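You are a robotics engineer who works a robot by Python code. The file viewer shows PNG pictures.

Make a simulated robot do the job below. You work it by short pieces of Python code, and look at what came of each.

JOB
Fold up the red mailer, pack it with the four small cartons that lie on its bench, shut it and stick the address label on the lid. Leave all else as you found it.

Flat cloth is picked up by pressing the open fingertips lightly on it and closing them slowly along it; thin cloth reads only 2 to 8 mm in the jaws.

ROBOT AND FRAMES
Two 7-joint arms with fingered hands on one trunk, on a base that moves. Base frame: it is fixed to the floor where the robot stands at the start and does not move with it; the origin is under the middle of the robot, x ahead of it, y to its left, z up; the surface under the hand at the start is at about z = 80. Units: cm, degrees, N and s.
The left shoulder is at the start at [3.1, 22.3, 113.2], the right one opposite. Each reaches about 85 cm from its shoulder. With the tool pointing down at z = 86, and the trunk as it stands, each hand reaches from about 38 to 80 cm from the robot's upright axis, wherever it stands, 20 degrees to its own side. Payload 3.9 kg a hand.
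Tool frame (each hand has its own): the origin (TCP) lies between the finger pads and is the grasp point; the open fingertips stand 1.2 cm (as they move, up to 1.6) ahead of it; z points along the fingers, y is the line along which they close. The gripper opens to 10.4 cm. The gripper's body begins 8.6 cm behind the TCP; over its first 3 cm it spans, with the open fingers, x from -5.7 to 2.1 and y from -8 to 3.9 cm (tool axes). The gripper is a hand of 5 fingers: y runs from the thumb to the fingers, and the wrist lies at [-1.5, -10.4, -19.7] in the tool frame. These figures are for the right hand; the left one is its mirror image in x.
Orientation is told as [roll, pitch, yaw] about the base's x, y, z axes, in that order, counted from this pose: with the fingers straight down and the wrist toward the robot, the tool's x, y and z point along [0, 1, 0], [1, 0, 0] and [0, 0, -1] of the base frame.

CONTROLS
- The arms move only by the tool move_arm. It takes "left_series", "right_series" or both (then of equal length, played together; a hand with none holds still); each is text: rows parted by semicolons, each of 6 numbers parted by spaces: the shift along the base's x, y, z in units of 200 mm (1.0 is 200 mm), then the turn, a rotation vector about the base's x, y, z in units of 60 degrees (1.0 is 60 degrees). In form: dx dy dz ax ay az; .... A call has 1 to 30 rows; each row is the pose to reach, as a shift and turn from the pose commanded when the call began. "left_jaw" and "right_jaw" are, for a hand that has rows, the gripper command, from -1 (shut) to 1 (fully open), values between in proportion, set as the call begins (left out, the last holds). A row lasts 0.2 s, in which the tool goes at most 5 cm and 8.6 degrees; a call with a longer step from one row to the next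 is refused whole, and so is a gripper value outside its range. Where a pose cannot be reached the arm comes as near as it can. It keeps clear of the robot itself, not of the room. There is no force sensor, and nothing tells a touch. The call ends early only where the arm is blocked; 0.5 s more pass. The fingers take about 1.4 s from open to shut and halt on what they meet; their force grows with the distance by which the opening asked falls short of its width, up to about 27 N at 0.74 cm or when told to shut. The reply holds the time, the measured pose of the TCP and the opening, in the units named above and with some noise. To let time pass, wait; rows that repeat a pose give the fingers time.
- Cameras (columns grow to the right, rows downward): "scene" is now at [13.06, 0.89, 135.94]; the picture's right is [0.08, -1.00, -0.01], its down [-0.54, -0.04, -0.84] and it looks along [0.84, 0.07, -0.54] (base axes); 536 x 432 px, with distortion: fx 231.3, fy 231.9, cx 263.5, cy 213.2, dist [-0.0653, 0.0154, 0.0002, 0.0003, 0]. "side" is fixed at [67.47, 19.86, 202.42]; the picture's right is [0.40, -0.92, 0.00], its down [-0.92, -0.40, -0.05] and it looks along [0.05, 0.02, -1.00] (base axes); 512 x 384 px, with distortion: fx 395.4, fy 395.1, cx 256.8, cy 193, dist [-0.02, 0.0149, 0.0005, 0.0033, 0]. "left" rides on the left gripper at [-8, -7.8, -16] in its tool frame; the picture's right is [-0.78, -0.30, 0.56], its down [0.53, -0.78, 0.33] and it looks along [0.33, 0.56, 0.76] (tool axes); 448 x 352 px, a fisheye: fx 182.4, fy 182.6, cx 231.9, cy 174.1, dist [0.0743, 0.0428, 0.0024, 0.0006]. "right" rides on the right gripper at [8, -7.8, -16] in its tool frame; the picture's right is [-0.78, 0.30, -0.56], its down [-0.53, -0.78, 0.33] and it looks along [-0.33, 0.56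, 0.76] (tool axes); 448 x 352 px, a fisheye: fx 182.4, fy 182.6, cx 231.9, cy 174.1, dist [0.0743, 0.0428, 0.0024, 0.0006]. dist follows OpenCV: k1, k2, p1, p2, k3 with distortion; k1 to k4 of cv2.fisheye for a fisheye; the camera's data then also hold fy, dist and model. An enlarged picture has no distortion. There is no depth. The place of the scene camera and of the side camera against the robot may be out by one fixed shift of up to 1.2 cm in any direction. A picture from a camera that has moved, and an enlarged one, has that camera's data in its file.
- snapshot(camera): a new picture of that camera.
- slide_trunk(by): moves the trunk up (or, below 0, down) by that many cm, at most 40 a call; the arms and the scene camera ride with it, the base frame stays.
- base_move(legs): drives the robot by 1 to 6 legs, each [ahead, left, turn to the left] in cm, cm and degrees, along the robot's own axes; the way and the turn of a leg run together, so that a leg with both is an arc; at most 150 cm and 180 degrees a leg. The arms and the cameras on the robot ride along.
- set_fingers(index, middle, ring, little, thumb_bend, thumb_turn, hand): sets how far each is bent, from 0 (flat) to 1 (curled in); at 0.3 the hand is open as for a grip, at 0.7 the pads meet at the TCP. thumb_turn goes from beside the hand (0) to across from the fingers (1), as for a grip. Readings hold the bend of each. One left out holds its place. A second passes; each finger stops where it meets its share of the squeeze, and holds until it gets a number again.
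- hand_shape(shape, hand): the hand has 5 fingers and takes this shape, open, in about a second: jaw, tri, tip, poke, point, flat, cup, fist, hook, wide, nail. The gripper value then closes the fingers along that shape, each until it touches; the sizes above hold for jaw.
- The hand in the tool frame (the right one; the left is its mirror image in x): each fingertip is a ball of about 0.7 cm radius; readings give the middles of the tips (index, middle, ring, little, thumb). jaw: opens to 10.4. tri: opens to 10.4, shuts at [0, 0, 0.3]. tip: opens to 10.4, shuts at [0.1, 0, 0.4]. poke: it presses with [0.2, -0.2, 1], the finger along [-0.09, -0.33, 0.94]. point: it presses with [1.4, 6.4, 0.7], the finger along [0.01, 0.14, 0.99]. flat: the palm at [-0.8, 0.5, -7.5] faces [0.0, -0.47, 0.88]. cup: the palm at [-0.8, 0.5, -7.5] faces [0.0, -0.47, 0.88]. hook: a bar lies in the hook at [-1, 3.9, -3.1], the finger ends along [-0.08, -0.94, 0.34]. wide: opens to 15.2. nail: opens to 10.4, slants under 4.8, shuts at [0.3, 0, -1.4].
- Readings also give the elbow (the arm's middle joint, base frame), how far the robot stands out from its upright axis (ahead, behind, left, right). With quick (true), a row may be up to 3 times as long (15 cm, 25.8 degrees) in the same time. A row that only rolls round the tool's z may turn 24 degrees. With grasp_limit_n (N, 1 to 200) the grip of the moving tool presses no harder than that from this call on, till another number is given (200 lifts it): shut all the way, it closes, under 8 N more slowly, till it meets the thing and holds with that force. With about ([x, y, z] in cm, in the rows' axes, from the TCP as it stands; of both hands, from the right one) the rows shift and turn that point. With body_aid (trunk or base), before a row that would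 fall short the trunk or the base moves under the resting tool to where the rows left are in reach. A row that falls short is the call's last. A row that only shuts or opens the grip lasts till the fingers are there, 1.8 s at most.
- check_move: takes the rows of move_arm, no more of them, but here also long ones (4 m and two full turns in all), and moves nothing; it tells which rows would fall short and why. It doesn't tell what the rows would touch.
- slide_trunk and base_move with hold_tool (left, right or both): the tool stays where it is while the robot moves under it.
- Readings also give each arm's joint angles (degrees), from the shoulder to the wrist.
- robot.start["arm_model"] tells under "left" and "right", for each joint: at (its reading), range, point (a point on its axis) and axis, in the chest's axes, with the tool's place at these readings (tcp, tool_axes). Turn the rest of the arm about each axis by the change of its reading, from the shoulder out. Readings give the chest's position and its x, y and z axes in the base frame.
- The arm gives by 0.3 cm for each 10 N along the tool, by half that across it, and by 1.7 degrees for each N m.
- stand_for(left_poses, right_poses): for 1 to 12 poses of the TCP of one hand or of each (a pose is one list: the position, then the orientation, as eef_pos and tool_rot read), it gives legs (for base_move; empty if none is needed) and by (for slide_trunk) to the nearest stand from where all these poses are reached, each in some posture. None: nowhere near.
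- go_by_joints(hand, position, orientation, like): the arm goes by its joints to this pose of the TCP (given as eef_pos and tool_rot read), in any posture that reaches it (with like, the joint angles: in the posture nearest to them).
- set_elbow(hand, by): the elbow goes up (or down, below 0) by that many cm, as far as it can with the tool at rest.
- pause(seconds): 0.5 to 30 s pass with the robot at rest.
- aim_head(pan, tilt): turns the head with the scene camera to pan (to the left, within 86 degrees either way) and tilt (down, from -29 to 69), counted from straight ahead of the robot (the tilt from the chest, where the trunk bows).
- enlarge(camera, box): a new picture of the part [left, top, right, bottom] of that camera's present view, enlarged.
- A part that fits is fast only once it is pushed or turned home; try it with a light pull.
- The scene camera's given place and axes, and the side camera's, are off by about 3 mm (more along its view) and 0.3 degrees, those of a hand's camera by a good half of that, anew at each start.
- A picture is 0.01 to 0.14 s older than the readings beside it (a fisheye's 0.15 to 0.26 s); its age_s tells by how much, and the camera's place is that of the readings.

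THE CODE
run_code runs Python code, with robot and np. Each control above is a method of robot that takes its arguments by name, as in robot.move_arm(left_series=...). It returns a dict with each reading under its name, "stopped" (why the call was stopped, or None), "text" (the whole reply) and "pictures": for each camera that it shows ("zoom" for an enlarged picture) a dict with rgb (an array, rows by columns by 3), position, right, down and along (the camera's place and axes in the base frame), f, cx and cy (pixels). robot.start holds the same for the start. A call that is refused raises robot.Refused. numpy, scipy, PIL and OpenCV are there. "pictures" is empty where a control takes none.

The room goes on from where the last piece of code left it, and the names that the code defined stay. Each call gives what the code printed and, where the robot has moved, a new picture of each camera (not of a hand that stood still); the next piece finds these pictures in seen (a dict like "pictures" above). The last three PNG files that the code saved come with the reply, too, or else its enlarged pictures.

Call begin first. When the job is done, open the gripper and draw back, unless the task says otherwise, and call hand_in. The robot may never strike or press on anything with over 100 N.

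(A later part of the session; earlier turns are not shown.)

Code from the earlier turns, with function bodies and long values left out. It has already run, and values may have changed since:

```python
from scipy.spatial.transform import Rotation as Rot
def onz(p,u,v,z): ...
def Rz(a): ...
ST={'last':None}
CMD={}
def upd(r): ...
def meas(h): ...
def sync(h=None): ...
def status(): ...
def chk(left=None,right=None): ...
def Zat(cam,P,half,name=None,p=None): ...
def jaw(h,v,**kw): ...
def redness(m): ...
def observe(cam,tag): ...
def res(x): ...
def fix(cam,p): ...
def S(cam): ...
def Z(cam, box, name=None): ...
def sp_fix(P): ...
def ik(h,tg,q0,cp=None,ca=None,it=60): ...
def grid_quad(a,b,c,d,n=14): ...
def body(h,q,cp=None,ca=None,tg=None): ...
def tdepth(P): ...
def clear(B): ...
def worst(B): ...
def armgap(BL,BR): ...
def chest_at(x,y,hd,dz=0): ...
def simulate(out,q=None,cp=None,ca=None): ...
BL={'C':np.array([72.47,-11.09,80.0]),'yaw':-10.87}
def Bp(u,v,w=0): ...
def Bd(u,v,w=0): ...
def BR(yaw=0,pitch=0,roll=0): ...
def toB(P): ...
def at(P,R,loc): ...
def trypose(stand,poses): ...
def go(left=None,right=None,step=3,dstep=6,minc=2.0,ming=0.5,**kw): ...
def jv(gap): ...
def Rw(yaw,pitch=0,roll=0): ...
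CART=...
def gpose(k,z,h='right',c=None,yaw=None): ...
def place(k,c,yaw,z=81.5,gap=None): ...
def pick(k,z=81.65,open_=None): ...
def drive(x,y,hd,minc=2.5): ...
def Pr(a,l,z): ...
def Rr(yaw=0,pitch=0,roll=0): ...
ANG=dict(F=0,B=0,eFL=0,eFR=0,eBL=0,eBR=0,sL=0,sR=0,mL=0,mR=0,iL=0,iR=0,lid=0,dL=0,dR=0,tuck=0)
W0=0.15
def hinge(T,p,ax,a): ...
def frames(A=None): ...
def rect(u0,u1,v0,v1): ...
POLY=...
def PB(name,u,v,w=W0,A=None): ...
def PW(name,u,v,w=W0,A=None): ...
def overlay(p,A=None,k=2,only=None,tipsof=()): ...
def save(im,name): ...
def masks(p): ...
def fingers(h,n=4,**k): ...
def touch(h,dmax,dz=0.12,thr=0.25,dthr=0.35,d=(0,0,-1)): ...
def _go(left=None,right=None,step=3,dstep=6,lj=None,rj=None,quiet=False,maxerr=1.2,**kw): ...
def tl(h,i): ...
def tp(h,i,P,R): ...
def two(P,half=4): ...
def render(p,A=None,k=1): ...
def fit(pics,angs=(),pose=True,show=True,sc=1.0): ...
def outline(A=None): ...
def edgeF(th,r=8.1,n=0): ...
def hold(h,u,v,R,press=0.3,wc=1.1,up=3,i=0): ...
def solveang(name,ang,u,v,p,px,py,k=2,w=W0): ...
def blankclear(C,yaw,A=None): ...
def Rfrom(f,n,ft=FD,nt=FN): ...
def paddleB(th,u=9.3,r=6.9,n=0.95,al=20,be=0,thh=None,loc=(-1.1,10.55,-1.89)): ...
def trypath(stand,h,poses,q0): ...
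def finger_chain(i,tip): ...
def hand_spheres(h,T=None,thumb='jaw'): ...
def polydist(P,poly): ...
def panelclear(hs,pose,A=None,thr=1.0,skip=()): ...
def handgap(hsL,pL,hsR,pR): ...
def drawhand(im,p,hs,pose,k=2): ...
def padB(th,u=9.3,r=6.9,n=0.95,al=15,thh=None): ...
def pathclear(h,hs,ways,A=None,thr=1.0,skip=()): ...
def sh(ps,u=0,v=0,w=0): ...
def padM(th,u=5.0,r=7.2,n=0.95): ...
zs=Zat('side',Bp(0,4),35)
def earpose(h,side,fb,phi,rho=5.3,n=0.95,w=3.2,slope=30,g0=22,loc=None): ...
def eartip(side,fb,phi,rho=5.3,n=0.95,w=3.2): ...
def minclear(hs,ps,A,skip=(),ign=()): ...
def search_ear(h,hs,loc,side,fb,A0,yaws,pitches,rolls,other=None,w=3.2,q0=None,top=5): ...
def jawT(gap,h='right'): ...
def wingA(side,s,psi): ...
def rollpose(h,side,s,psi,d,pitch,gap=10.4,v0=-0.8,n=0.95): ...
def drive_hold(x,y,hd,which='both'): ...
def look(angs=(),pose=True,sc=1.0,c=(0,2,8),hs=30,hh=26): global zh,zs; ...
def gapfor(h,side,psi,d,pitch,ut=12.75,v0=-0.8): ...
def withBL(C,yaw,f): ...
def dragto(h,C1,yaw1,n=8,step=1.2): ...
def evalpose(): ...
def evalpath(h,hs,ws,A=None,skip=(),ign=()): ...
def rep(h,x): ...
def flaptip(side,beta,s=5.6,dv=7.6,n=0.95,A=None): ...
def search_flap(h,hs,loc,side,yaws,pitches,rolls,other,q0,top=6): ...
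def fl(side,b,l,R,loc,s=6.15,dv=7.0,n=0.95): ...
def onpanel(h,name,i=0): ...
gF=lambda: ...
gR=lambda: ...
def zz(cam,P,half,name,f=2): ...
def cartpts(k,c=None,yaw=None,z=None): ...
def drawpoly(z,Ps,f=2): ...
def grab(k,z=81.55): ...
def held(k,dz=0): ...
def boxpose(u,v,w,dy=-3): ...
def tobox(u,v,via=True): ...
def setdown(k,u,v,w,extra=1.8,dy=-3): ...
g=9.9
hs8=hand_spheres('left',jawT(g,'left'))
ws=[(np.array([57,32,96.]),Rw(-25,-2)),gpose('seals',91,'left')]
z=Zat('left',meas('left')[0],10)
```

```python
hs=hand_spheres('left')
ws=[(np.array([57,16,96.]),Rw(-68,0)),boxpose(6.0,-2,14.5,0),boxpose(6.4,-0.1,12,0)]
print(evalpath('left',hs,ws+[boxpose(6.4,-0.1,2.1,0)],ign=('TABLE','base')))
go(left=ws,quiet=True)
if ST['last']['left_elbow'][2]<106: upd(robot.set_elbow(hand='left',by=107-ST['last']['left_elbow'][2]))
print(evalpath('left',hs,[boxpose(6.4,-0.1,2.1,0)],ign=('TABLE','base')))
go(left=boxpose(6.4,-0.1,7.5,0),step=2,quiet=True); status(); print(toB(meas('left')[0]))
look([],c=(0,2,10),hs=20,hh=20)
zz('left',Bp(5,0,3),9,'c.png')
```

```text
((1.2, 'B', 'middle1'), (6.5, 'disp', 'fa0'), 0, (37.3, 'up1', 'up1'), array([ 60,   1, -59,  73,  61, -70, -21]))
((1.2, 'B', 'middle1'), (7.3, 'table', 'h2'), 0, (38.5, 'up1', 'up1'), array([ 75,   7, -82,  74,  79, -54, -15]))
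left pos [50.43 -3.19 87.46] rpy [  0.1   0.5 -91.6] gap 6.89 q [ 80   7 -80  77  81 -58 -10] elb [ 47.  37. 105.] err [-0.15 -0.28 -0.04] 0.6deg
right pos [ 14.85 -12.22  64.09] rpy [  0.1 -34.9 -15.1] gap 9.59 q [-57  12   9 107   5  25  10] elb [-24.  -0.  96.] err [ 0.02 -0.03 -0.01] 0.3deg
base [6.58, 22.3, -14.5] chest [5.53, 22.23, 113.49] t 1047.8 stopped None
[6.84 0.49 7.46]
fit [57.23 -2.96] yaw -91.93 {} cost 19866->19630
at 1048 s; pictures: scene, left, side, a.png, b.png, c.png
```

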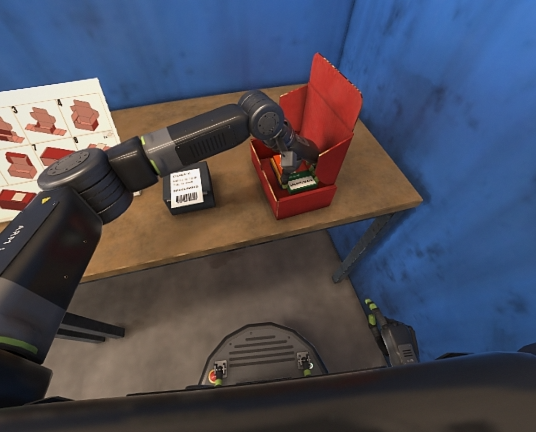

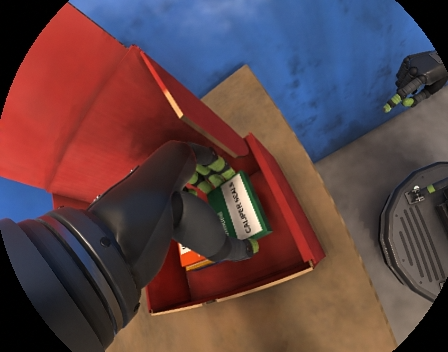

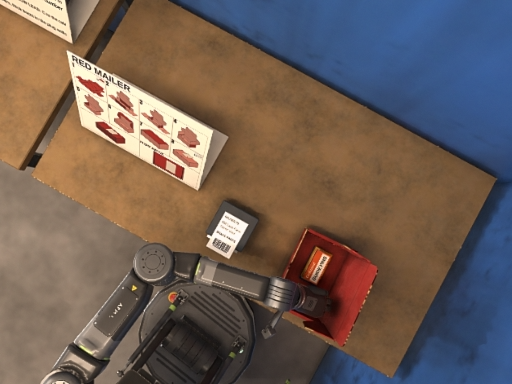

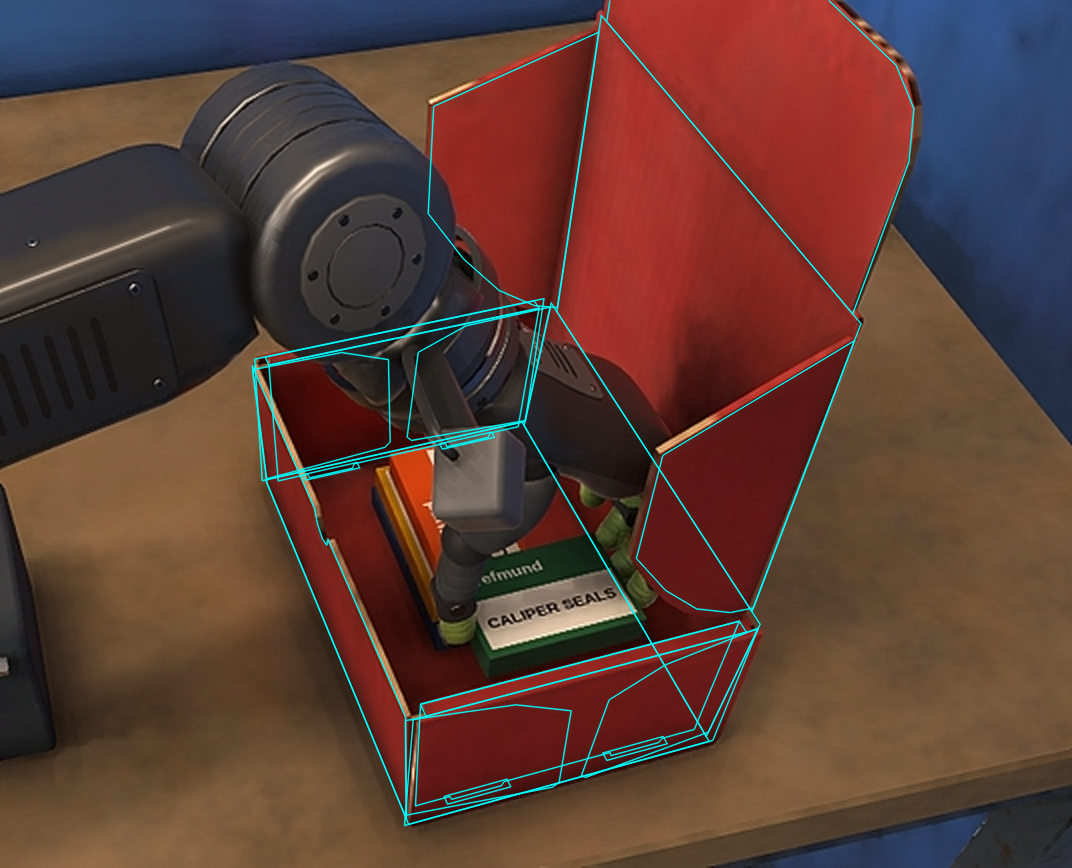

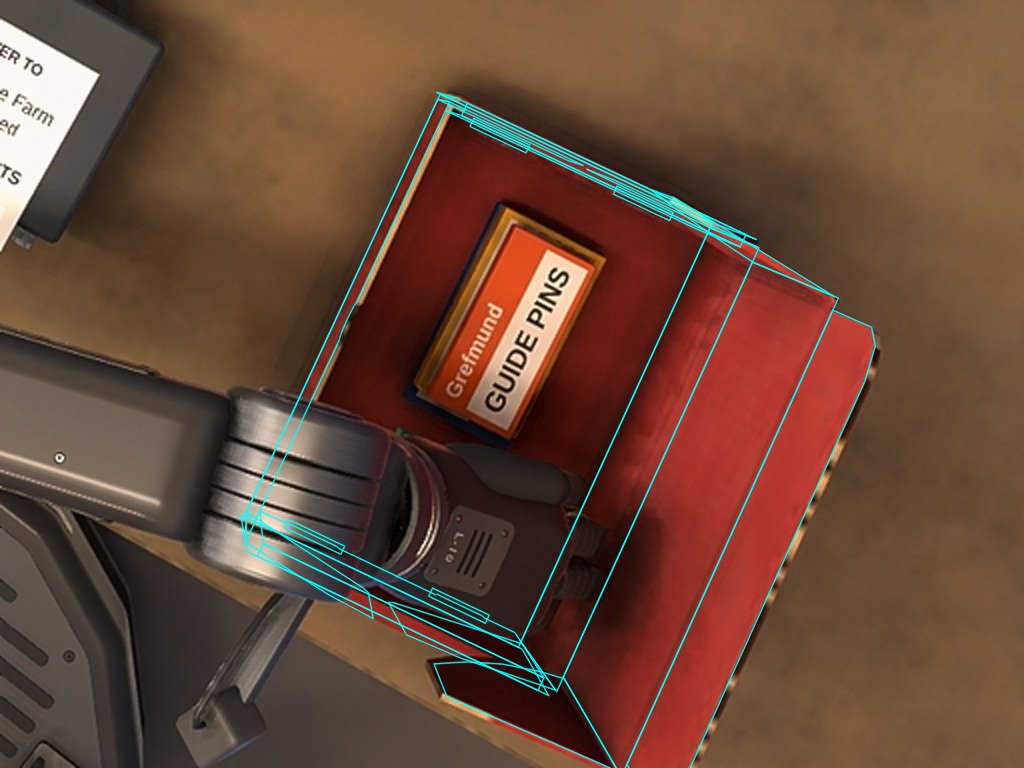

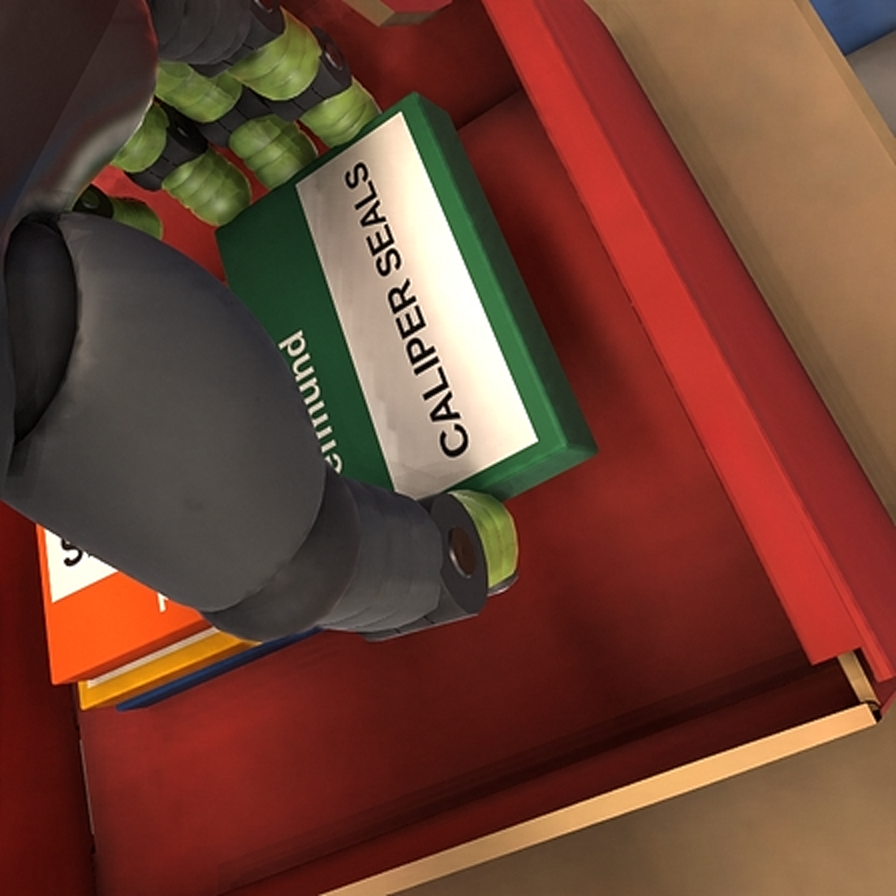

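```python
setdown('seals',6.3,-0.25,2.15,extra=1.4,dy=0)
go(left=(np.array([58,14,99.]),Rw(-75,-4)),quiet=True); status()
look(['lid','dL','dR'],c=(0,2,10),hs=22,hh=24)
```

```text
err [-0.2  -0.09  0.08] [1.76 1.96 2.24 3.38 1.91]
8.58 [ 5.29  5.26  5.32  5.23 -5.09]
left pos [57.91 14.04 98.81] rpy [  0.4  -3.8 -75. ] gap 8.58 q [ 86  36 -70  97  85 -65  -2] elb [ 46.  53. 110.] err [-0.09  0.04 -0.19] 0.4deg
right pos [ 14.83 -12.2   64.09] rpy [  0.1 -34.9 -15.1] gap 9.59 q [-57  12   9 107   5  25  10] elb [-24.  -0.  96.] err [ 0.   -0.01 -0.01] 0.3deg
base [6.58, 22.3, -14.5] chest [5.54, 22.33, 113.49] t 1056.6 stopped None
fit [57.23 -2.92] yaw -91.92 {'lid': 4.3, 'dL': 83.5, 'dR': 85.3} cost 13160->12944
at 1057 s; pictures: scene, left, side, a.png, b.png
```

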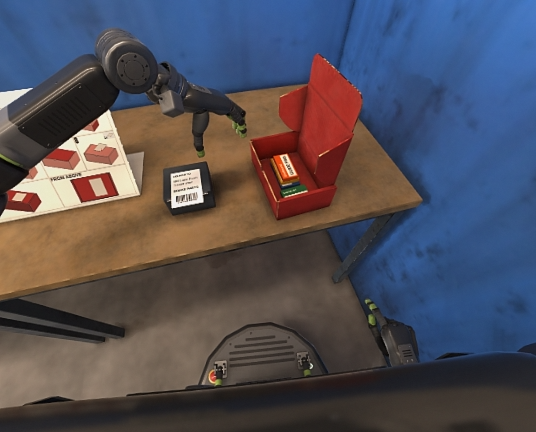

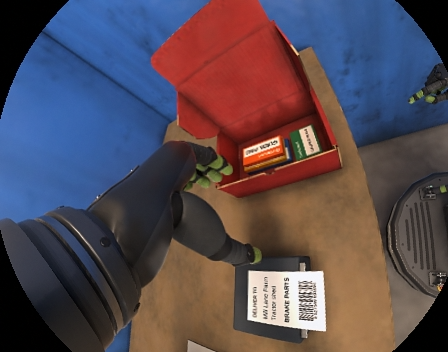

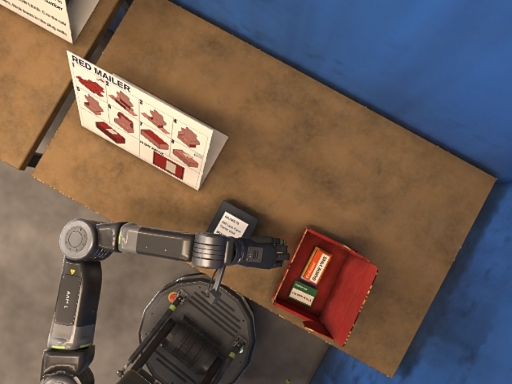

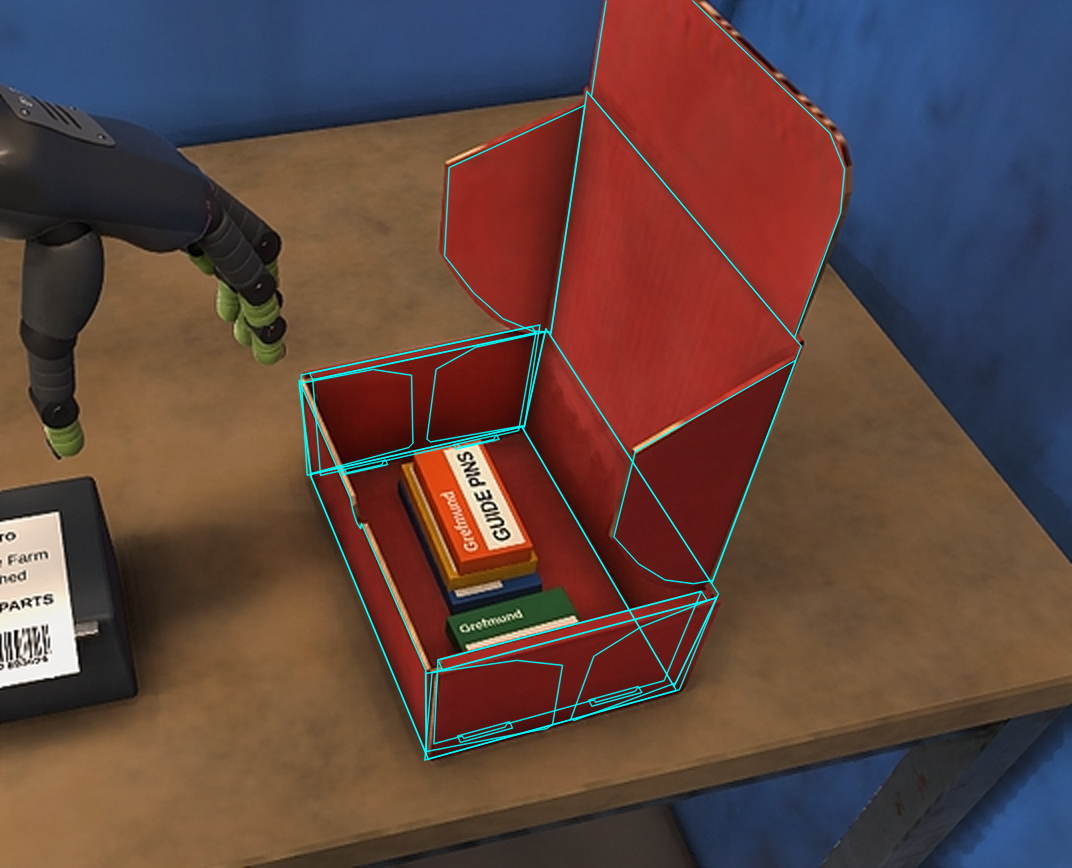

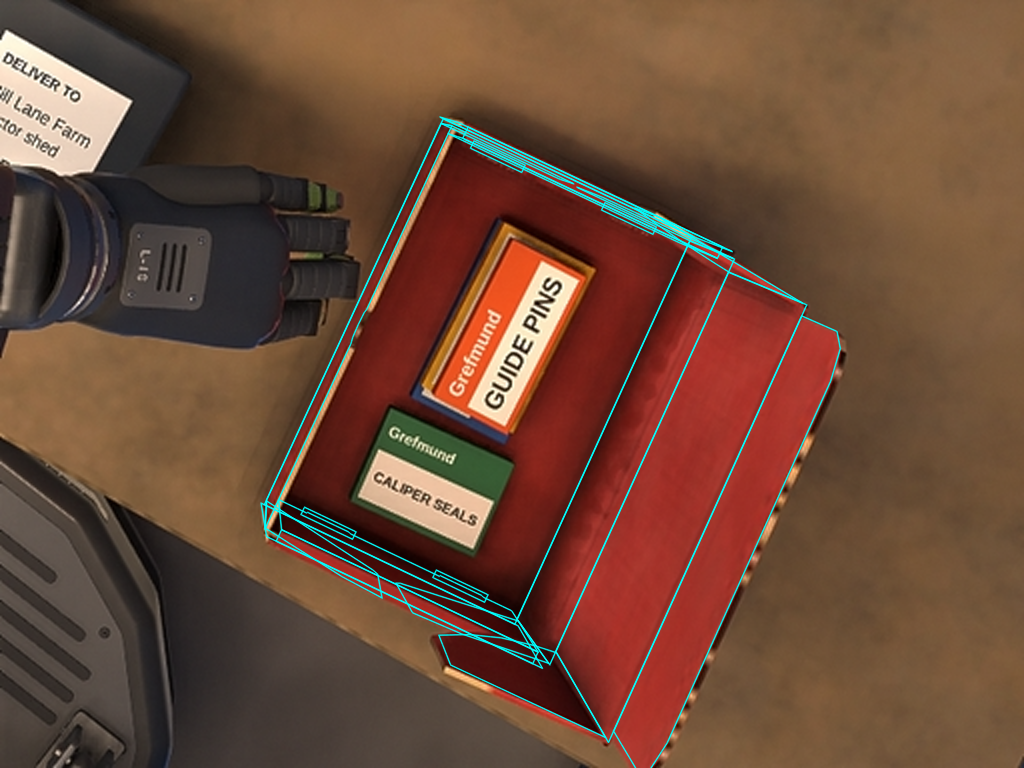

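```python
print(BL, ANG)
print({k:np.round(v,2).tolist() for k,v in POLY.items()})
s=S('scene'); sd=S('side')
save(s['rgb'],'a.png'); save(sd['rgb'],'b.png')
```

```text
{'C': array([57.23, -2.92, 80.  ]), 'yaw': np.float64(-91.91937947502569)} {'F': 87, 'B': np.float64(86.48543852425495), 'eFL': 90, 'eFR': 83, 'eBL': 90, 'eBR': 83, 'sL': 90, 'sR': 90, 'mL': 90.0, 'mR': 90.0, 'iL': 90.0, 'iR': 90.0, 'lid': np.float64(4.258888819534756), 'dL': np.float64(83.48653830648234), 'dR': np.float64(85.33900169179597), 'tuck': 0}
{'base': [[-11.8, -7.65], [11.8, -7.65], [11.8, 7.65], [-11.8, 7.65]], 'F': [[-11.5, -7.65], [11.5, -7.65], [11.5, -15.75], [1.0, -15.75], [0.7, -15.05], [0.0, -14.75], [-0.7, -15.05], [-1.0, -15.75], [-11.5, -15.75]], 'B': [[-11.5, 7.65], [11.5, 7.65], [11.5, 15.75], [-11.5, 15.75]], 'lid': [[-10.75, 15.75], [10.75, 15.75], [10.75, 30.65], [-10.75, 30.65]], 'tuck': [[-10.2, 30.65], [10.2, 30.65], [10.2, 36.2], [9.6, 37.55], [8.2, 38.15], [-8.2, 38.15], [-9.6, 37.55], [-10.2, 36.2]], 'eFL': [[-11.5, -8.0], [-18.4, -8.0], [-18.7, -8.3], [-18.7, -13.95], [-16.2, -15.15], [-11.5, -15.5]], 'eBL': [[-11.5, 8.0], [-18.4, 8.0], [-18.7, 8.3], [-18.7, 13.95], [-16.2, 15.15], [-11.5, 15.5]], 'sL': [[-11.8, -7.85], [-20.0, -7.85], [-20.0, 7.85], [-11.8, 7.85]], 'mL': [[-20.0, -7.3], [-20.65, -7.3], [-20.65, 7.3], [-20.0, 7.3]], 'iL': [[-20.65, -7.3], [-28.5, -7.1], [-28.5, -5.4], [-28.8, -5.3], [-28.8, -2.8], [-28.5, -2.7], [-28.5, 2.7], [-28.8, 2.8], [-28.8, 5.3], [-28.5, 5.4], [-28.5, 7.1], [-20.65, 7.3]], 'dL': [[-10.75, 16.0], [-12.0, 16.3], [-14.0, 17.5], [-16.0, 19.6], [-17.9, 22.3], [-17.9, 27.5], [-10.75, 29.95]], 'eFR': [[11.5, -8.0], [18.4, -8.0], [18.7, -8.3], [18.7, -13.95], [16.2, -15.15], [11.5, -15.5]], 'eBR': [[11.5, 8.0], [18.4, 8.0], [18.7, 8.3],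 [18.7, 13.95], [16.2, 15.15], [11.5, 15.5]], 'sR': [[11.8, -7.85], [20.0, -7.85], [20.0, 7.85], [11.8, 7.85]], 'mR': [[20.0, -7.3], [20.65, -7.3], [20.65, 7.3], [20.0, 7.3]], 'iR': [[20.65, -7.3], [28.5, -7.1], [28.5, -5.4], [28.8, -5.3], [28.8, -2.8], [28.5, -2.7], [28.5, 2.7], [28.8, 2.8], [28.8, 5.3], [28.5, 5.4], [28.5, 7.1], [20.65, 7.3]], 'dR': [[10.75, 16.0], [12.0, 16.3], [14.0, 17.5], [16.0, 19.6], [17.9, 22.3], [17.9, 27.5], [10.75, 29.95]]}
at 1057 s; pictures: a.png, b.png
```

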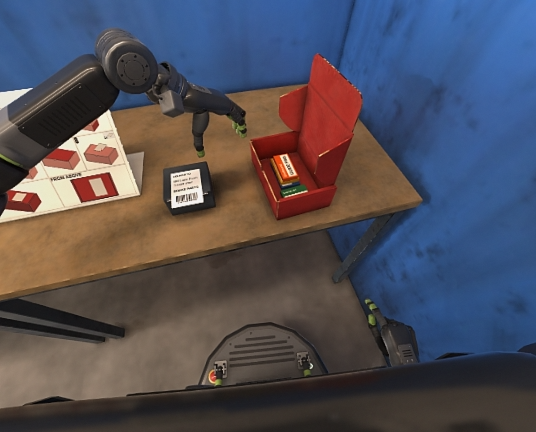

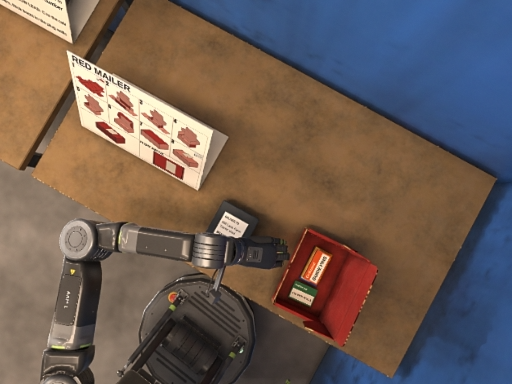

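```python
status()
z=robot.enlarge(camera='side',box=[60,40,240,200])
print(z.keys())
```

```text
left pos [57.91 14.04 98.81] rpy [  0.4  -3.8 -75. ] gap 8.58 q [ 86  36 -70  97  85 -65  -2] elb [ 46.  53. 110.] err [-0.09  0.04 -0.19] 0.4deg
right pos [ 14.83 -12.2   64.09] rpy [  0.1 -34.9 -15.1] gap 9.59 q [-57  12   9 107   5  25  10] elb [-24.  -0.  96.] err [ 0.   -0.01 -0.01] 0.3deg
base [6.58, 22.3, -14.5] chest [5.54, 22.33, 113.49] t 1056.6 stopped None
dict_keys(['stopped', 'text', '2.38 times; it has an f, cx and cy of its own', 'pictures'])
at 1057 s; pictures: 1650_zoom.png
```

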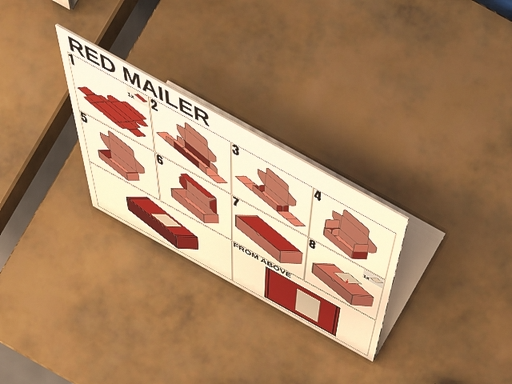

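```python
print([j['range'] for j in robot.start['arm_model']['left']['joints']] if 'joints' in robot.start['arm_model']['left'] else robot.start['arm_model']['left'])
def AA(**k):
    A=dict(ANG); A.update(k); return A
def tk(lid,t,pitch,d=5.0,u=0.0,yaw=0):
    return (PW('tuck',u,30.65+d,W0,AA(lid=lid,tuck=t)),BR(yaw,pitch))
seq=[(4.3,0,-15),(8,5,-20),(8,25,-32),(9,45,-45),(10,65,-58),(12,80,-68),(14,95,-78)]
P=[tk(*s) for s in seq]
for p,s in zip(P,seq): print(s,p[0],toB(p[0]))
q0=ST['last']['left_joint angles']
for st in [(6.58,22.3,-14.5,0),(14,18,-20,0),(16,15,-25,0),(16,20,-30,0),(16,12,-15,0),(16,15,-25,6)]:
    trypath(st,'left',[sh(P[0],w=5)]+P,q0)
```

```text
{'at': [75.42, 48.38, -32.82, 124.66, 65.61, -115.17, 52.85], 'range': [[-66.0, 170.0], [-23.0, 147.0], [-147.0, 147.0], [2.0, 144.0], [-164.0, 164.0], [-115.0, 115.0], [-172.0, 172.0]], 'point': [[3.92, 15.32, -0.08], [3.91, 22.27, -0.08], [10.23, 29.62, -1.71], [26.18, 46.05, -4.11], [29.19, 39.89, 3.01], [31.87, 25.05, 16.99], [35.5, 25.05, 12.86]], 'axis': [[0.0, -1.0, -0.0003], [0.251, -0.0003, 0.968], [-0.6429, -0.7477, 0.1665], [0.4722, -0.5579, -0.6825], [-0.1305, 0.7215, -0.6801], [-0.599, -0.6039, -0.5258], [-0.6596, -0.0002, 0.7516]], 'slides': [False, False, False, False, False, False, False], 'tcp': [43.75, 23.56, -1.9], 'tool_axes': [[-0.0002, 1.0, 0.0002], [0.9972, 0.0001, 0.0744], [0.0744, 0.0002, -0.9972]]}
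(4.3, 0, -15) [ 56.96 -10.79 108.13] [-0.    7.87 28.13]
(8, 5, -20) [ 57.02  -9.08 108.02] [-0.    6.16 28.02]
(8, 25, -32) [ 57.08  -7.44 107.44] [ 0.    4.52 27.44]
(9, 45, -45) [ 57.13  -5.79 106.25] [ 0.    2.86 26.25]
(10, 65, -58) [ 57.17  -4.65 104.63] [-0.    1.72 24.63]
(12, 80, -68) [ 57.2   -3.87 103.1 ] [-0.    0.95 23.1 ]
(14, 95, -78) [ 57.21  -3.54 101.55] [ 0.    0.62 21.55]
(6.58, 22.3, -14.5, 0)
   e0.0 [102  -9 -61  40  98 -67 -30] (24.8, 'disp', 'elbow') elb [ 44.  28. 118.] wr [ 59.   4. 129.]
   e0.0 [ 96  -7 -64  46  96 -63 -29] (21.3, 'disp', 'elbow') elb [ 45.  29. 115.] wr [ 59.   4. 124.]
   e0.0 [ 92   0 -62  57  96 -59 -27] (18.9, 'disp', 'elbow') elb [ 46.  33. 113.] wr [ 59.   7. 123.]
   e0.0 [ 83   7 -58  69  96 -50 -29] (14.7, 'disp', 'elbow') elb [ 47.  37. 108.] wr [ 59.  12. 119.]
   e0.0 [ 71  12 -52  77 101 -41 -39] (11.0, 'disp', 'elbow') elb [ 46.  40. 102.] wr [ 59.  15. 113.]
   e0.0 [ 59  10 -43  78 110 -39 -58] (6.6, 'disp', 'fa0') elb [43. 40. 96.] wr [ 59.  18. 106.]
   e0.0 [ 50   6 -34  76 118 -42 -75] (3.5, 'disp', 'fa1') elb [39. 39. 91.] wr [ 59.  18. 101.]
   e0.0 [ 44   0 -26  70 126 -49 -90] (0.3, 'disp', 'fa2') elb [36. 36. 89.] wr [59. 18. 95.]
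(14, 18, -20, 0)
   e0.0 [ 97  12 -64  81  91 -65  -3] (20.5, 'card', 'elbow') elb [ 57.  31. 116.] wr [ 59.   4. 129.]
   e0.0 [ 92  14 -66  85  88 -61  -2] (18.3, 'disp', 'elbow') elb [ 57.  32. 113.] wr [ 59.   4. 124.]
   e0.0 [ 89  19 -65  91  87 -57  -2] (16.8, 'disp', 'elbow') elb [ 57.  35. 111.] wr [ 59.   7. 123.]
   e0.0 [ 80  26 -61 100  84 -45  -4] (13.9, 'disp', 'elbow') elb [ 57.  40. 107.] wr [ 59.  12. 119.]
   e0.0 [ 69  31 -57 106  87 -31 -13] (11.4, 'disp', 'elbow') elb [ 55.  43. 102.] wr [ 59.  15. 113.]
   e0.0 [ 54  32 -50 107 102 -22 -38] (7.1, 'disp', 'fa0') elb [51. 45. 96.] wr [ 59.  18. 106.]
   e0.0 [ 39  24 -37 104 116 -27 -63] (1.1, 'disp', 'fa0') elb [46. 43. 89.] wr [ 59.  18. 101.]
   e0.0 [ 29  14 -27  99 125 -37 -82] (-2.0, 'disp', 'fa1') elb [41. 39. 85.] wr [59. 18. 95.]
(16, 15, -25, 0)
   e0.0 [ 97  23 -63  95  90 -66   6] (16.7, 'card', 'elbow') elb [ 61.  31. 115.] wr [ 59.   4. 129.]
   e0.0 [ 91  25 -66  99  85 -62   7] (14.9, 'card', 'elbow') elb [ 61.  32. 112.] wr [ 59.   4. 124.]
   e0.0 [ 88  30 -64 105  84 -57   7] (13.6, 'card', 'elbow') elb [ 61.  35. 111.] wr [ 59.   7. 123.]
   e0.0 [ 79  38 -60 113  81 -44   5] (12.4, 'card', 'elbow') elb [ 60.  40. 107.] wr [ 59.  12. 119.]
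   e0.0 [ 67  44 -57 118  81 -28  -3] (12.6, 'card', 'elbow') elb [ 58.  44. 103.] wr [ 59.  15. 113.]
   e0.0 [ 53  46 -53 118 101 -14 -32] (9.4, 'disp', 'fa0') elb [55. 46. 98.] wr [ 59.  18. 106.]
   e0.0 [ 31  35 -33 116 118 -22 -62] (1.7, 'disp', 'fa0') elb [49. 44. 90.] wr [ 59.  18. 101.]
   e0.0 [ 20  22 -21 111 127 -34 -82] (-2.7, 'disp', 'fa1') elb [42. 40. 84.] wr [59. 18. 95.]
(16, 20, -30, 0)
   e0.0 [ 97  22 -64  91  86 -65   8] (16.0, 'card', 'elbow') elb [ 62.  31. 116.] wr [ 59.   4. 129.]
   e0.0 [ 92  24 -67  95  82 -61   9] (14.1, 'card', 'elbow') elb [ 62.  32. 113.] wr [ 59.   4. 124.]
   e0.0 [ 89  29 -65 101  80 -57  10] (12.5, 'card', 'elbow') elb [ 62.  35. 111.] wr [ 59.   7. 123.]
   e0.0 [ 80  36 -62 110  75 -44  11] (10.9, 'card', 'elbow') elb [ 62.  40. 107.] wr [ 59.  12. 119.]
   e0.0 [ 69  43 -59 116  69 -27   9] (10.5, 'card', 'elbow') elb [ 60.  44. 103.] wr [ 59.  15. 113.]
   e0.0 [ 60  47 -61 117  69  -7   1] (10.8, 'disp', 'fa1') elb [ 59.  47. 101.] wr [ 59.  18. 106.]
   e0.0 [ 61  50 -73 115  67  14   1] (7.6, 'disp', 'wrist') elb [ 58.  49. 101.] wr [ 59.  18. 101.]
   e0.0 [ 58  48 -77 109  60  31   3] (2.2, 'disp', 'wrist') elb [58. 48. 99.] wr [59. 18. 95.]
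(16, 12, -15, 0)
   e0.0 [ 97  15 -63  90  93 -66  -1] (19.5, 'card', 'elbow') elb [ 57.  31. 115.] wr [ 59.   4. 129.]
   e0.0 [ 91  17 -66  94  90 -62  -1] (17.8, 'card', 'elbow') elb [ 58.  32. 112.] wr [ 59.   4. 124.]
   e0.0 [ 88  22 -64 100  89 -57  -1] (16.2, 'disp', 'elbow') elb [ 57.  35. 111.] wr [ 59.   7. 123.]
   e0.0 [ 78  29 -60 107  88 -46  -5] (13.1, 'disp', 'elbow') elb [ 56.  39. 106.] wr [ 59.  12. 119.]
   e0.0 [ 66  35 -55 112  92 -33 -17] (10.5, 'disp', 'elbow') elb [ 54.  43. 101.] wr [ 59.  15. 113.]
   e0.0 [ 50  34 -47 112 107 -27 -42] (6.3, 'disp', 'fa0') elb [50. 44. 95.] wr [ 59.  18. 106.]
   e0.0 [ 36  27 -36 110 119 -31 -64] (0.9, 'disp', 'fa0') elb [45. 42. 89.] wr [ 59.  18. 101.]
   e0.0 [ 25  18 -27 105 128 -40 -81] (-1.8, 'disp', 'fa1') elb [40. 38. 84.] wr [59. 18. 95.]
(16, 15, -25, 6)
   e0.0 [ 90  26 -66 100  84 -61   7] (17.5, 'card', 'elbow') elb [ 61.  32. 118.] wr [ 59.   4. 129.]
   e0.0 [ 85  27 -69 102  80 -57   6] (16.2, 'card', 'elbow') elb [ 61.  33. 115.] wr [ 59.   4. 124.]
   e0.0 [ 82  32 -67 107  79 -52   6] (15.3, 'card', 'elbow') elb [ 60.  36. 114.] wr [ 59.   7. 123.]
   e0.0 [ 72  39 -64 113  77 -38   2] (15.0, 'card', 'elbow') elb [ 59.  41. 110.] wr [ 59.  12. 119.]
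   e0.0 [ 62  46 -62 117  81 -21 -10] (15.8, 'card', 'elbow') elb [ 57.  45. 107.] wr [ 59.  15. 113.]
   e0.0 [ 40  42 -46 115 112 -17 -53] (9.7, 'disp', 'fa0') elb [51. 46. 99.] wr [ 59.  18. 106.]
   e0.0 [ 23  30 -29 110 124 -29 -78] (3.3, 'disp', 'fa0') elb [45. 43. 92.] wr [ 59.  18. 101.]
   e0.0 [ 15  19 -20 103 132 -41 -94] (0.0, 'disp', 'fa1') elb [39. 40. 89.] wr [59. 18. 95.]
at 1057 s; pictures: none, as the robot has not moved
```

```python
def tk(lid,t,pitch,d=5.0,u=0.0,a=20):
    R=BR(0,pitch); R=Rot.from_rotvec(R[:,1]*np.radians(a)).as_matrix()@R
    return (PW('tuck',u,30.65+d,W0,AA(lid=lid,tuck=t)),R)
seq=[(4.3,0,-12),(8,5,-18),(8,25,-30),(9,45,-43),(10,65,-56),(12,80,-66),(14,95,-75)]
for a in (20,30):
    P=[tk(*s,a=a) for s in seq]
    print(a,P[0][1][:,2])
    for st in [(6.58,22.3,-14.5,0),(12,20,-25,0),(15,20,-30,0)]:
        trypath(st,'left',[sh(P[0],w=5)]+P[::2],q0)
hsS=hand_spheres('left',jawT(0.3,'left'))
for s in seq: print(s,panelclear(hsS,tk(*s),AA(lid=s[0],tuck=s[1]),thr=2.5,skip=('indextip','middletip','thumbtip')))
```

```text
20 [ 0.34 -0.21 -0.92]
(6.58, 22.3, -14.5, 0)
   e0.0 [102  -4 -69  60  80 -60 -16] (24.8, 'disp', 'elbow') elb [ 45.  31. 118.] wr [ 52.   4. 130.]
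   e0.0 [ 97  -2 -72  65  76 -56 -14] (21.9, 'disp', 'elbow') elb [ 46.  32. 116.] wr [ 52.   4. 125.]
   e0.0 [ 87  12 -69  85  67 -40  -4] (17.1, 'disp', 'elbow') elb [ 48.  40. 110.] wr [ 52.  11. 119.]
   e0.0 [ 66  21 -64  94  53 -12  -1] (10.3, 'disp', 'fa0') elb [45. 45. 99.] wr [ 53.  17. 107.]
   e0.0 [ 57  21 -68  88  51  18  -1] (3.2, 'disp', 'wrist') elb [42. 46. 95.] wr [53. 18. 96.]
(12, 20, -25, 0)
   e0.0 [102  15 -70  89  72 -66   6] (22.2, 'card', 'elbow') elb [ 56.  31. 118.] wr [ 52.   4. 130.]
   e0.0 [ 97  17 -73  93  67 -62   8] (20.3, 'card', 'elbow') elb [ 56.  32. 115.] wr [ 52.   4. 125.]
   e0.0 [ 86  30 -69 109  52 -47  19] (16.4, 'card', 'elbow') elb [ 57.  40. 110.] wr [ 52.  11. 119.]
   e0.0 [ 55  36 -56 117  19 -22  32] (8.0, 'disp', 'fa0') elb [52. 46. 97.] wr [ 53.  17. 107.]
   e0.0 [ 30  27 -40 111   3   2  31] (0.4, 'table', 'elbow') elb [43. 45. 87.] wr [53. 18. 96.]
(15, 20, -30, 0)
   e0.0 [103  20 -71  98  69 -69  14] (18.7, 'card', 'elbow') elb [ 60.  31. 118.] wr [ 52.   4. 130.]
   e0.0 [ 98  22 -74 102  63 -66  17] (16.8, 'card', 'elbow') elb [ 61.  31. 116.] wr [ 52.   4. 125.]
   e0.0 [ 86  35 -70 118  46 -52  29] (12.6, 'card', 'elbow') elb [ 61.  39. 110.] wr [ 52.  11. 119.]
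   e0.0 [ 53  42 -56 126   5 -29  46] (8.5, 'disp', 'fa0') elb [56. 46. 97.] wr [ 53.  17. 107.]
   e0.0 [ 22  28 -34 120 -20  -2  50] (-1.6, 'table', 'elbow') elb [45. 45. 86.] wr [53. 18. 96.]
30 [ 0.49 -0.2  -0.85]
(6.58, 22.3, -14.5, 0)
   e0.0 [103  -2 -73  69  68 -57  -8] (24.9, 'disp', 'elbow') elb [ 46.  32. 119.] wr [ 49.   3. 128.]
   e0.0 [ 98  -1 -76  73  63 -54  -5] (22.1, 'disp', 'elbow') elb [ 46.  33. 116.] wr [ 49.   3. 123.]
   e0.0 [ 87  13 -73  91  47 -40  10] (17.4, 'disp', 'elbow') elb [ 48.  40. 110.] wr [ 49.  11. 118.]
   e0.0 [ 60  17 -59  99  17 -19  22] (8.6, 'disp', 'fa0') elb [43. 44. 96.] wr [ 49.  16. 106.]
   e0.0 [ 39  10 -46  93   5   4  21] (3.5, 'disp', 'wrist') elb [36. 42. 87.] wr [49. 17. 96.]
(12, 20, -25, 0)
   e0.0 [103  15 -73  95  61 -66  11] (22.7, 'card', 'elbow') elb [ 56.  31. 119.] wr [ 49.   3. 128.]
   e0.0 [ 99  16 -77  98  55 -64  14] (20.8, 'card', 'elbow') elb [ 56.  32. 116.] wr [ 49.   3. 123.]
   e0.0 [ 87  29 -73 114  36 -52  28] (16.5, 'card', 'elbow') elb [ 57.  39. 110.] wr [ 49.  11. 118.]
   e0.0 [ 55  35 -60 121  -4 -32  46] (7.3, 'disp', 'fa0') elb [52. 45. 96.] wr [ 49.  16. 106.]
   e0.0 [ 24  20 -36 114 -34  -5  54] (0.6, 'table', 'elbow') elb [39. 43. 84.] wr [49. 17. 96.]
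(15, 20, -30, 0)
   e0.0 [104  19 -74 103  59 -72  18] (19.4, 'card', 'elbow') elb [ 60.  30. 119.] wr [ 49.   3. 128.]
   e0.0 [ 99  21 -77 106  53 -69  22] (17.6, 'card', 'elbow') elb [ 61.  30. 116.] wr [ 49.   3. 123.]
   e0.0 [ 88  33 -74 122  32 -59  36] (12.9, 'card', 'elbow') elb [ 62.  38. 111.] wr [ 49.  11. 118.]
   e0.0 [ 57  41 -65 130 -13 -41  57] (8.5, 'disp', 'fa0') elb [57. 44. 98.] wr [ 49.  16. 106.]
   e0.0 [ 23  29 -42 122 -60 -18  82] (-1.3, 'table', 'elbow') elb [46. 45. 86.] wr [49. 17. 96.]
(4.3, 0, -12) {'tuck': (-0.3, 'littletip')}
(8, 5, -18) {'tuck': (-0.2, 'littletip')}
(8, 25, -30) {'tuck': (-0.0, 'ringtip')}
(9, 45, -43) {'tuck': (0.1, 'ringtip')}
(10, 65, -56) {'tuck': (0.1, 'index2')}
(12, 80, -66) {'tuck': (0.1, 'index2')}
(14, 95, -75) {'tuck': (0.0, 'index2'), 'disp': (3.2, 'wrist')}
at 1057 s; pictures: none, as the robot has not moved
```

```python
sync('left')
p0=tk(4.3,0,-12)
hsO=hand_spheres('left',jawT(6,'left'))
w=[(np.array([57.5,12,114.]),BR(8,-8)),sh(p0,v=-6,w=8),sh(p0,w=6)]
print(evalpath('left',hsO,w))
print(chk(left=w))
go(left=w,lj=jv(6),grasp_limit_n=200)
look(('lid','tuck'),c=(0,5,18),hs=26,hh=24)
```

```text
((3, '', ''), (19.4, 'disp', 'h2'), 0, (37.3, 'up1', 'up1'), array([104,  -4, -70,  58,  82, -60, -17]))
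every row is in reach
left fingertips at the last pose, as now bent (base frame): [[56.3, -16.1, 114.8], [57.9, -16.0, 115.4], [59.4, -15.9, 116.2], [60.2, -15.5, 118.3], [57.1, -5.9, 113.0]]
plan {'left': (19.8, 'disp', 'h2')} {'left': 0} (37.3, 'up1', 'up1') {'left': array([104,  -4, -70,  58,  82, -60, -17])}
left pos [ 56.78 -11.19 114.3 ] rpy [ 19.8 -11.7 -91.8] gap 5.96 q [107  -4 -74  58  87 -58 -17] elb [ 45.  31. 120.] err [-0.18 -0.4   0.17] 0.4deg
right pos [ 14.81 -12.22  64.08] rpy [  0.2 -34.9 -15.1] gap 9.59 q [-58  12   9 108   6  25  11] elb [-24.  -0.  96.] err [-0.02 -0.03 -0.02] 0.2deg
base [6.58, 22.3, -14.5] chest [5.65, 22.39, 113.2] t 1060.0 stopped None
  clearance left (27.1, 'disp', 'elbow')
fit [57.35 -2.9 ] yaw -92.15 {'lid': 4.2, 'tuck': -0.2} cost 12276->12028
at 1060 s; pictures: scene, left, side, a.png, b.png
```

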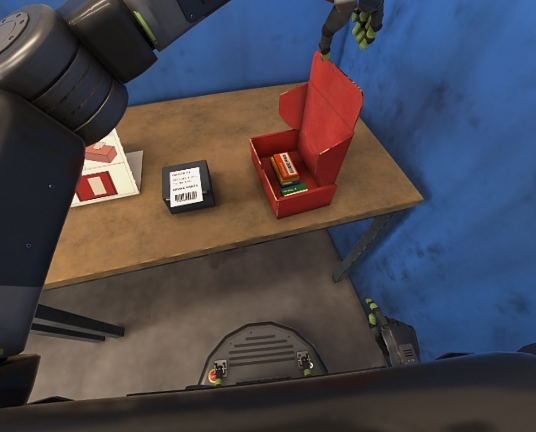

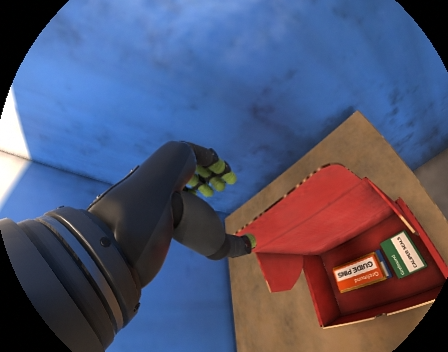

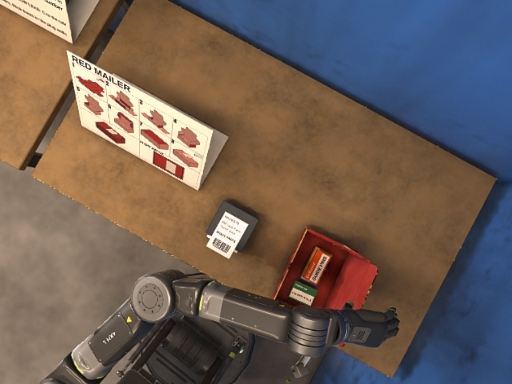

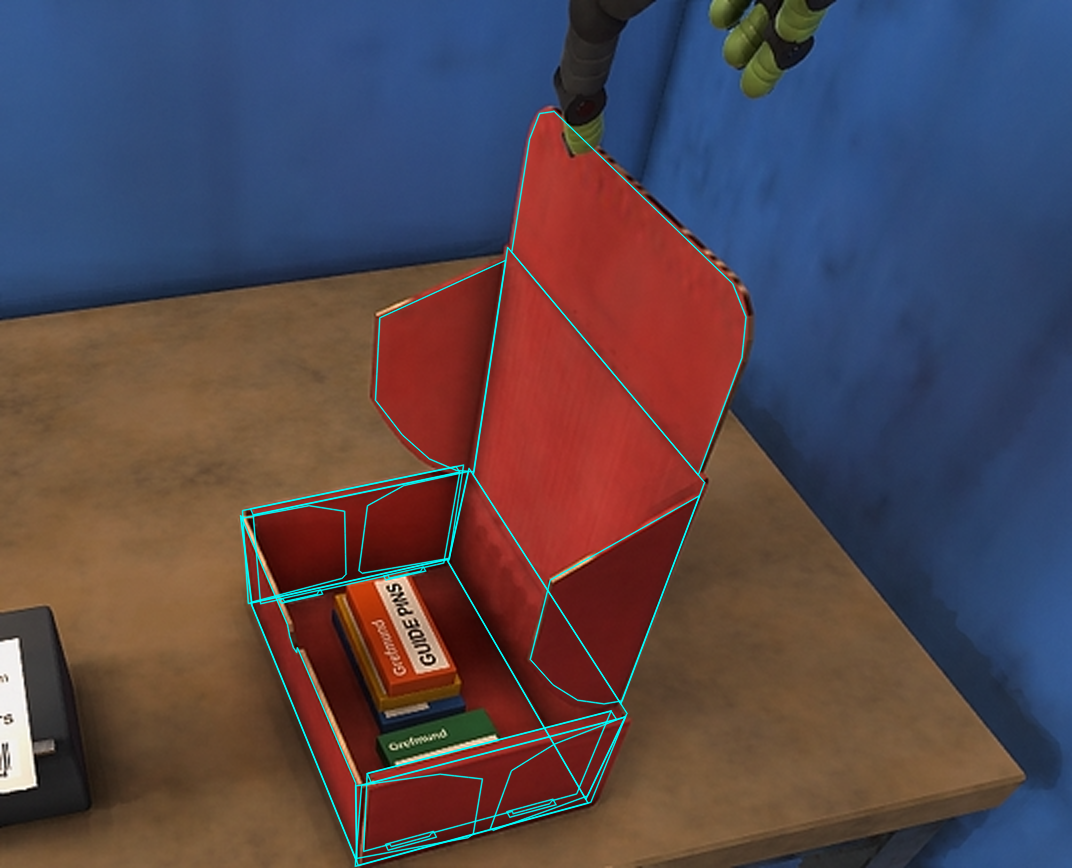

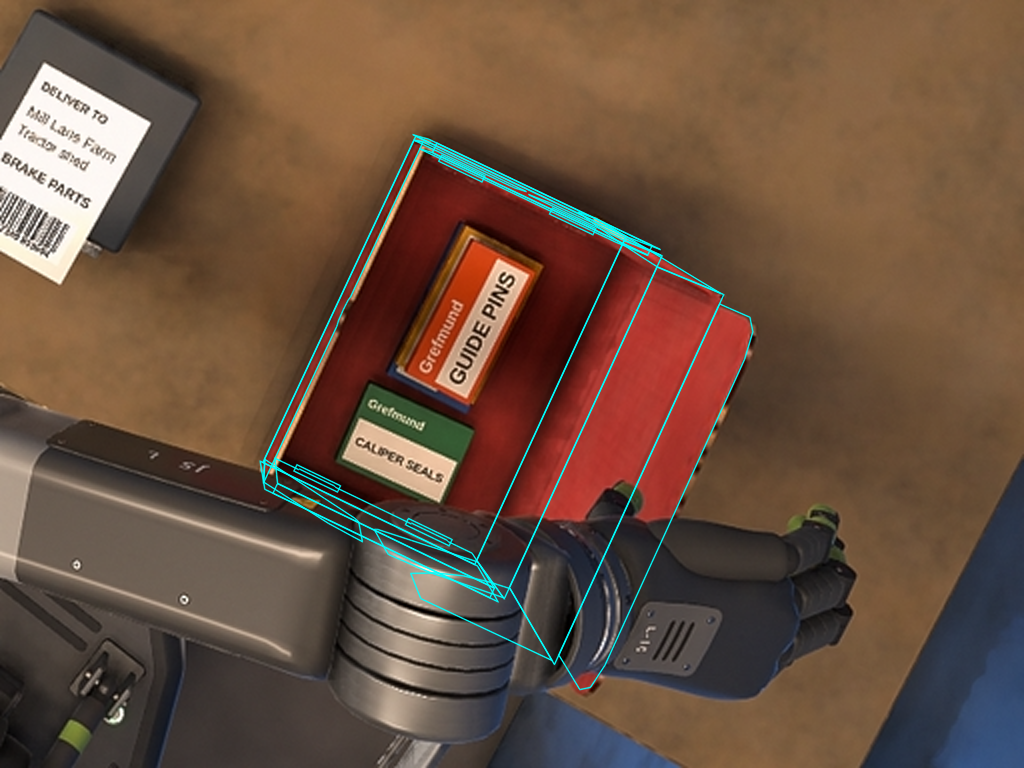

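```python
upd(robot.pause(seconds=0.5)); status(); sync('left')
p0=tk(4.3,0,-12,d=4.8)
go(left=[sh(p0,w=3),p0],step=1.5,quiet=True); rep('left','down')
jaw('left',jv(2.0)); rep('left','2')
jaw('left',-1,grasp_limit_n=200); upd(robot.pause(seconds=0.7)); rep('left','shut')
for i in range(5): print(i,onpanel('left','tuck',i))
look(('lid','tuck'),c=(0,5,18),hs=26,hh=24)
```

```text
left pos [ 56.81 -11.17 114.28] rpy [ 19.8 -11.8 -91.8] gap 5.96 q [107  -4 -74  58  87 -57 -17] elb [ 45.  31. 120.] err [-0.15 -0.38  0.15] 0.3deg
right pos [ 14.83 -12.22  64.07] rpy [  0.2 -34.9 -15.1] gap 9.59 q [-58  12   9 108   6  25  11] elb [-24.  -0.  96.] err [ 0.   -0.03 -0.03] 0.2deg
base [6.58, 22.3, -14.5] chest [5.66, 22.39, 113.2] t 1060.5 stopped None
down 5.96 [ 0.31 11.45 28.18] [-1.24 11.33 28.76] [-2.7  11.2  29.58] [-0.09  4.19 26.91] err [0.06 0.17 0.04]
2 2.08 [ 0.42  9.46 27.75] [-1.28  9.32 28.33] [-2.75  9.27 29.15] [-0.13  6.02 27.35] err [0.05 0.17 0.05]
shut 0.01 [ 0.09  8.19 27.67] [-1.41  8.02 28.19] [-2.74  7.77 28.95] [-0.1   6.97 27.68] err [0.18 0.22 0.05]
0 [ 0.09 35.19 -0.1 ]
1 [-1.41 35.71  0.07]
2 [-2.74 36.47  0.31]
3 [-3.78 38.08  0.48]
4 [-0.1  35.2   1.12]
fit [56.38 -3.87] yaw -83.65 {'lid': 7.2, 'tuck': 1.2} cost 22952->12529
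at 1066 s; pictures: scene, left, side, a.png, b.png
```

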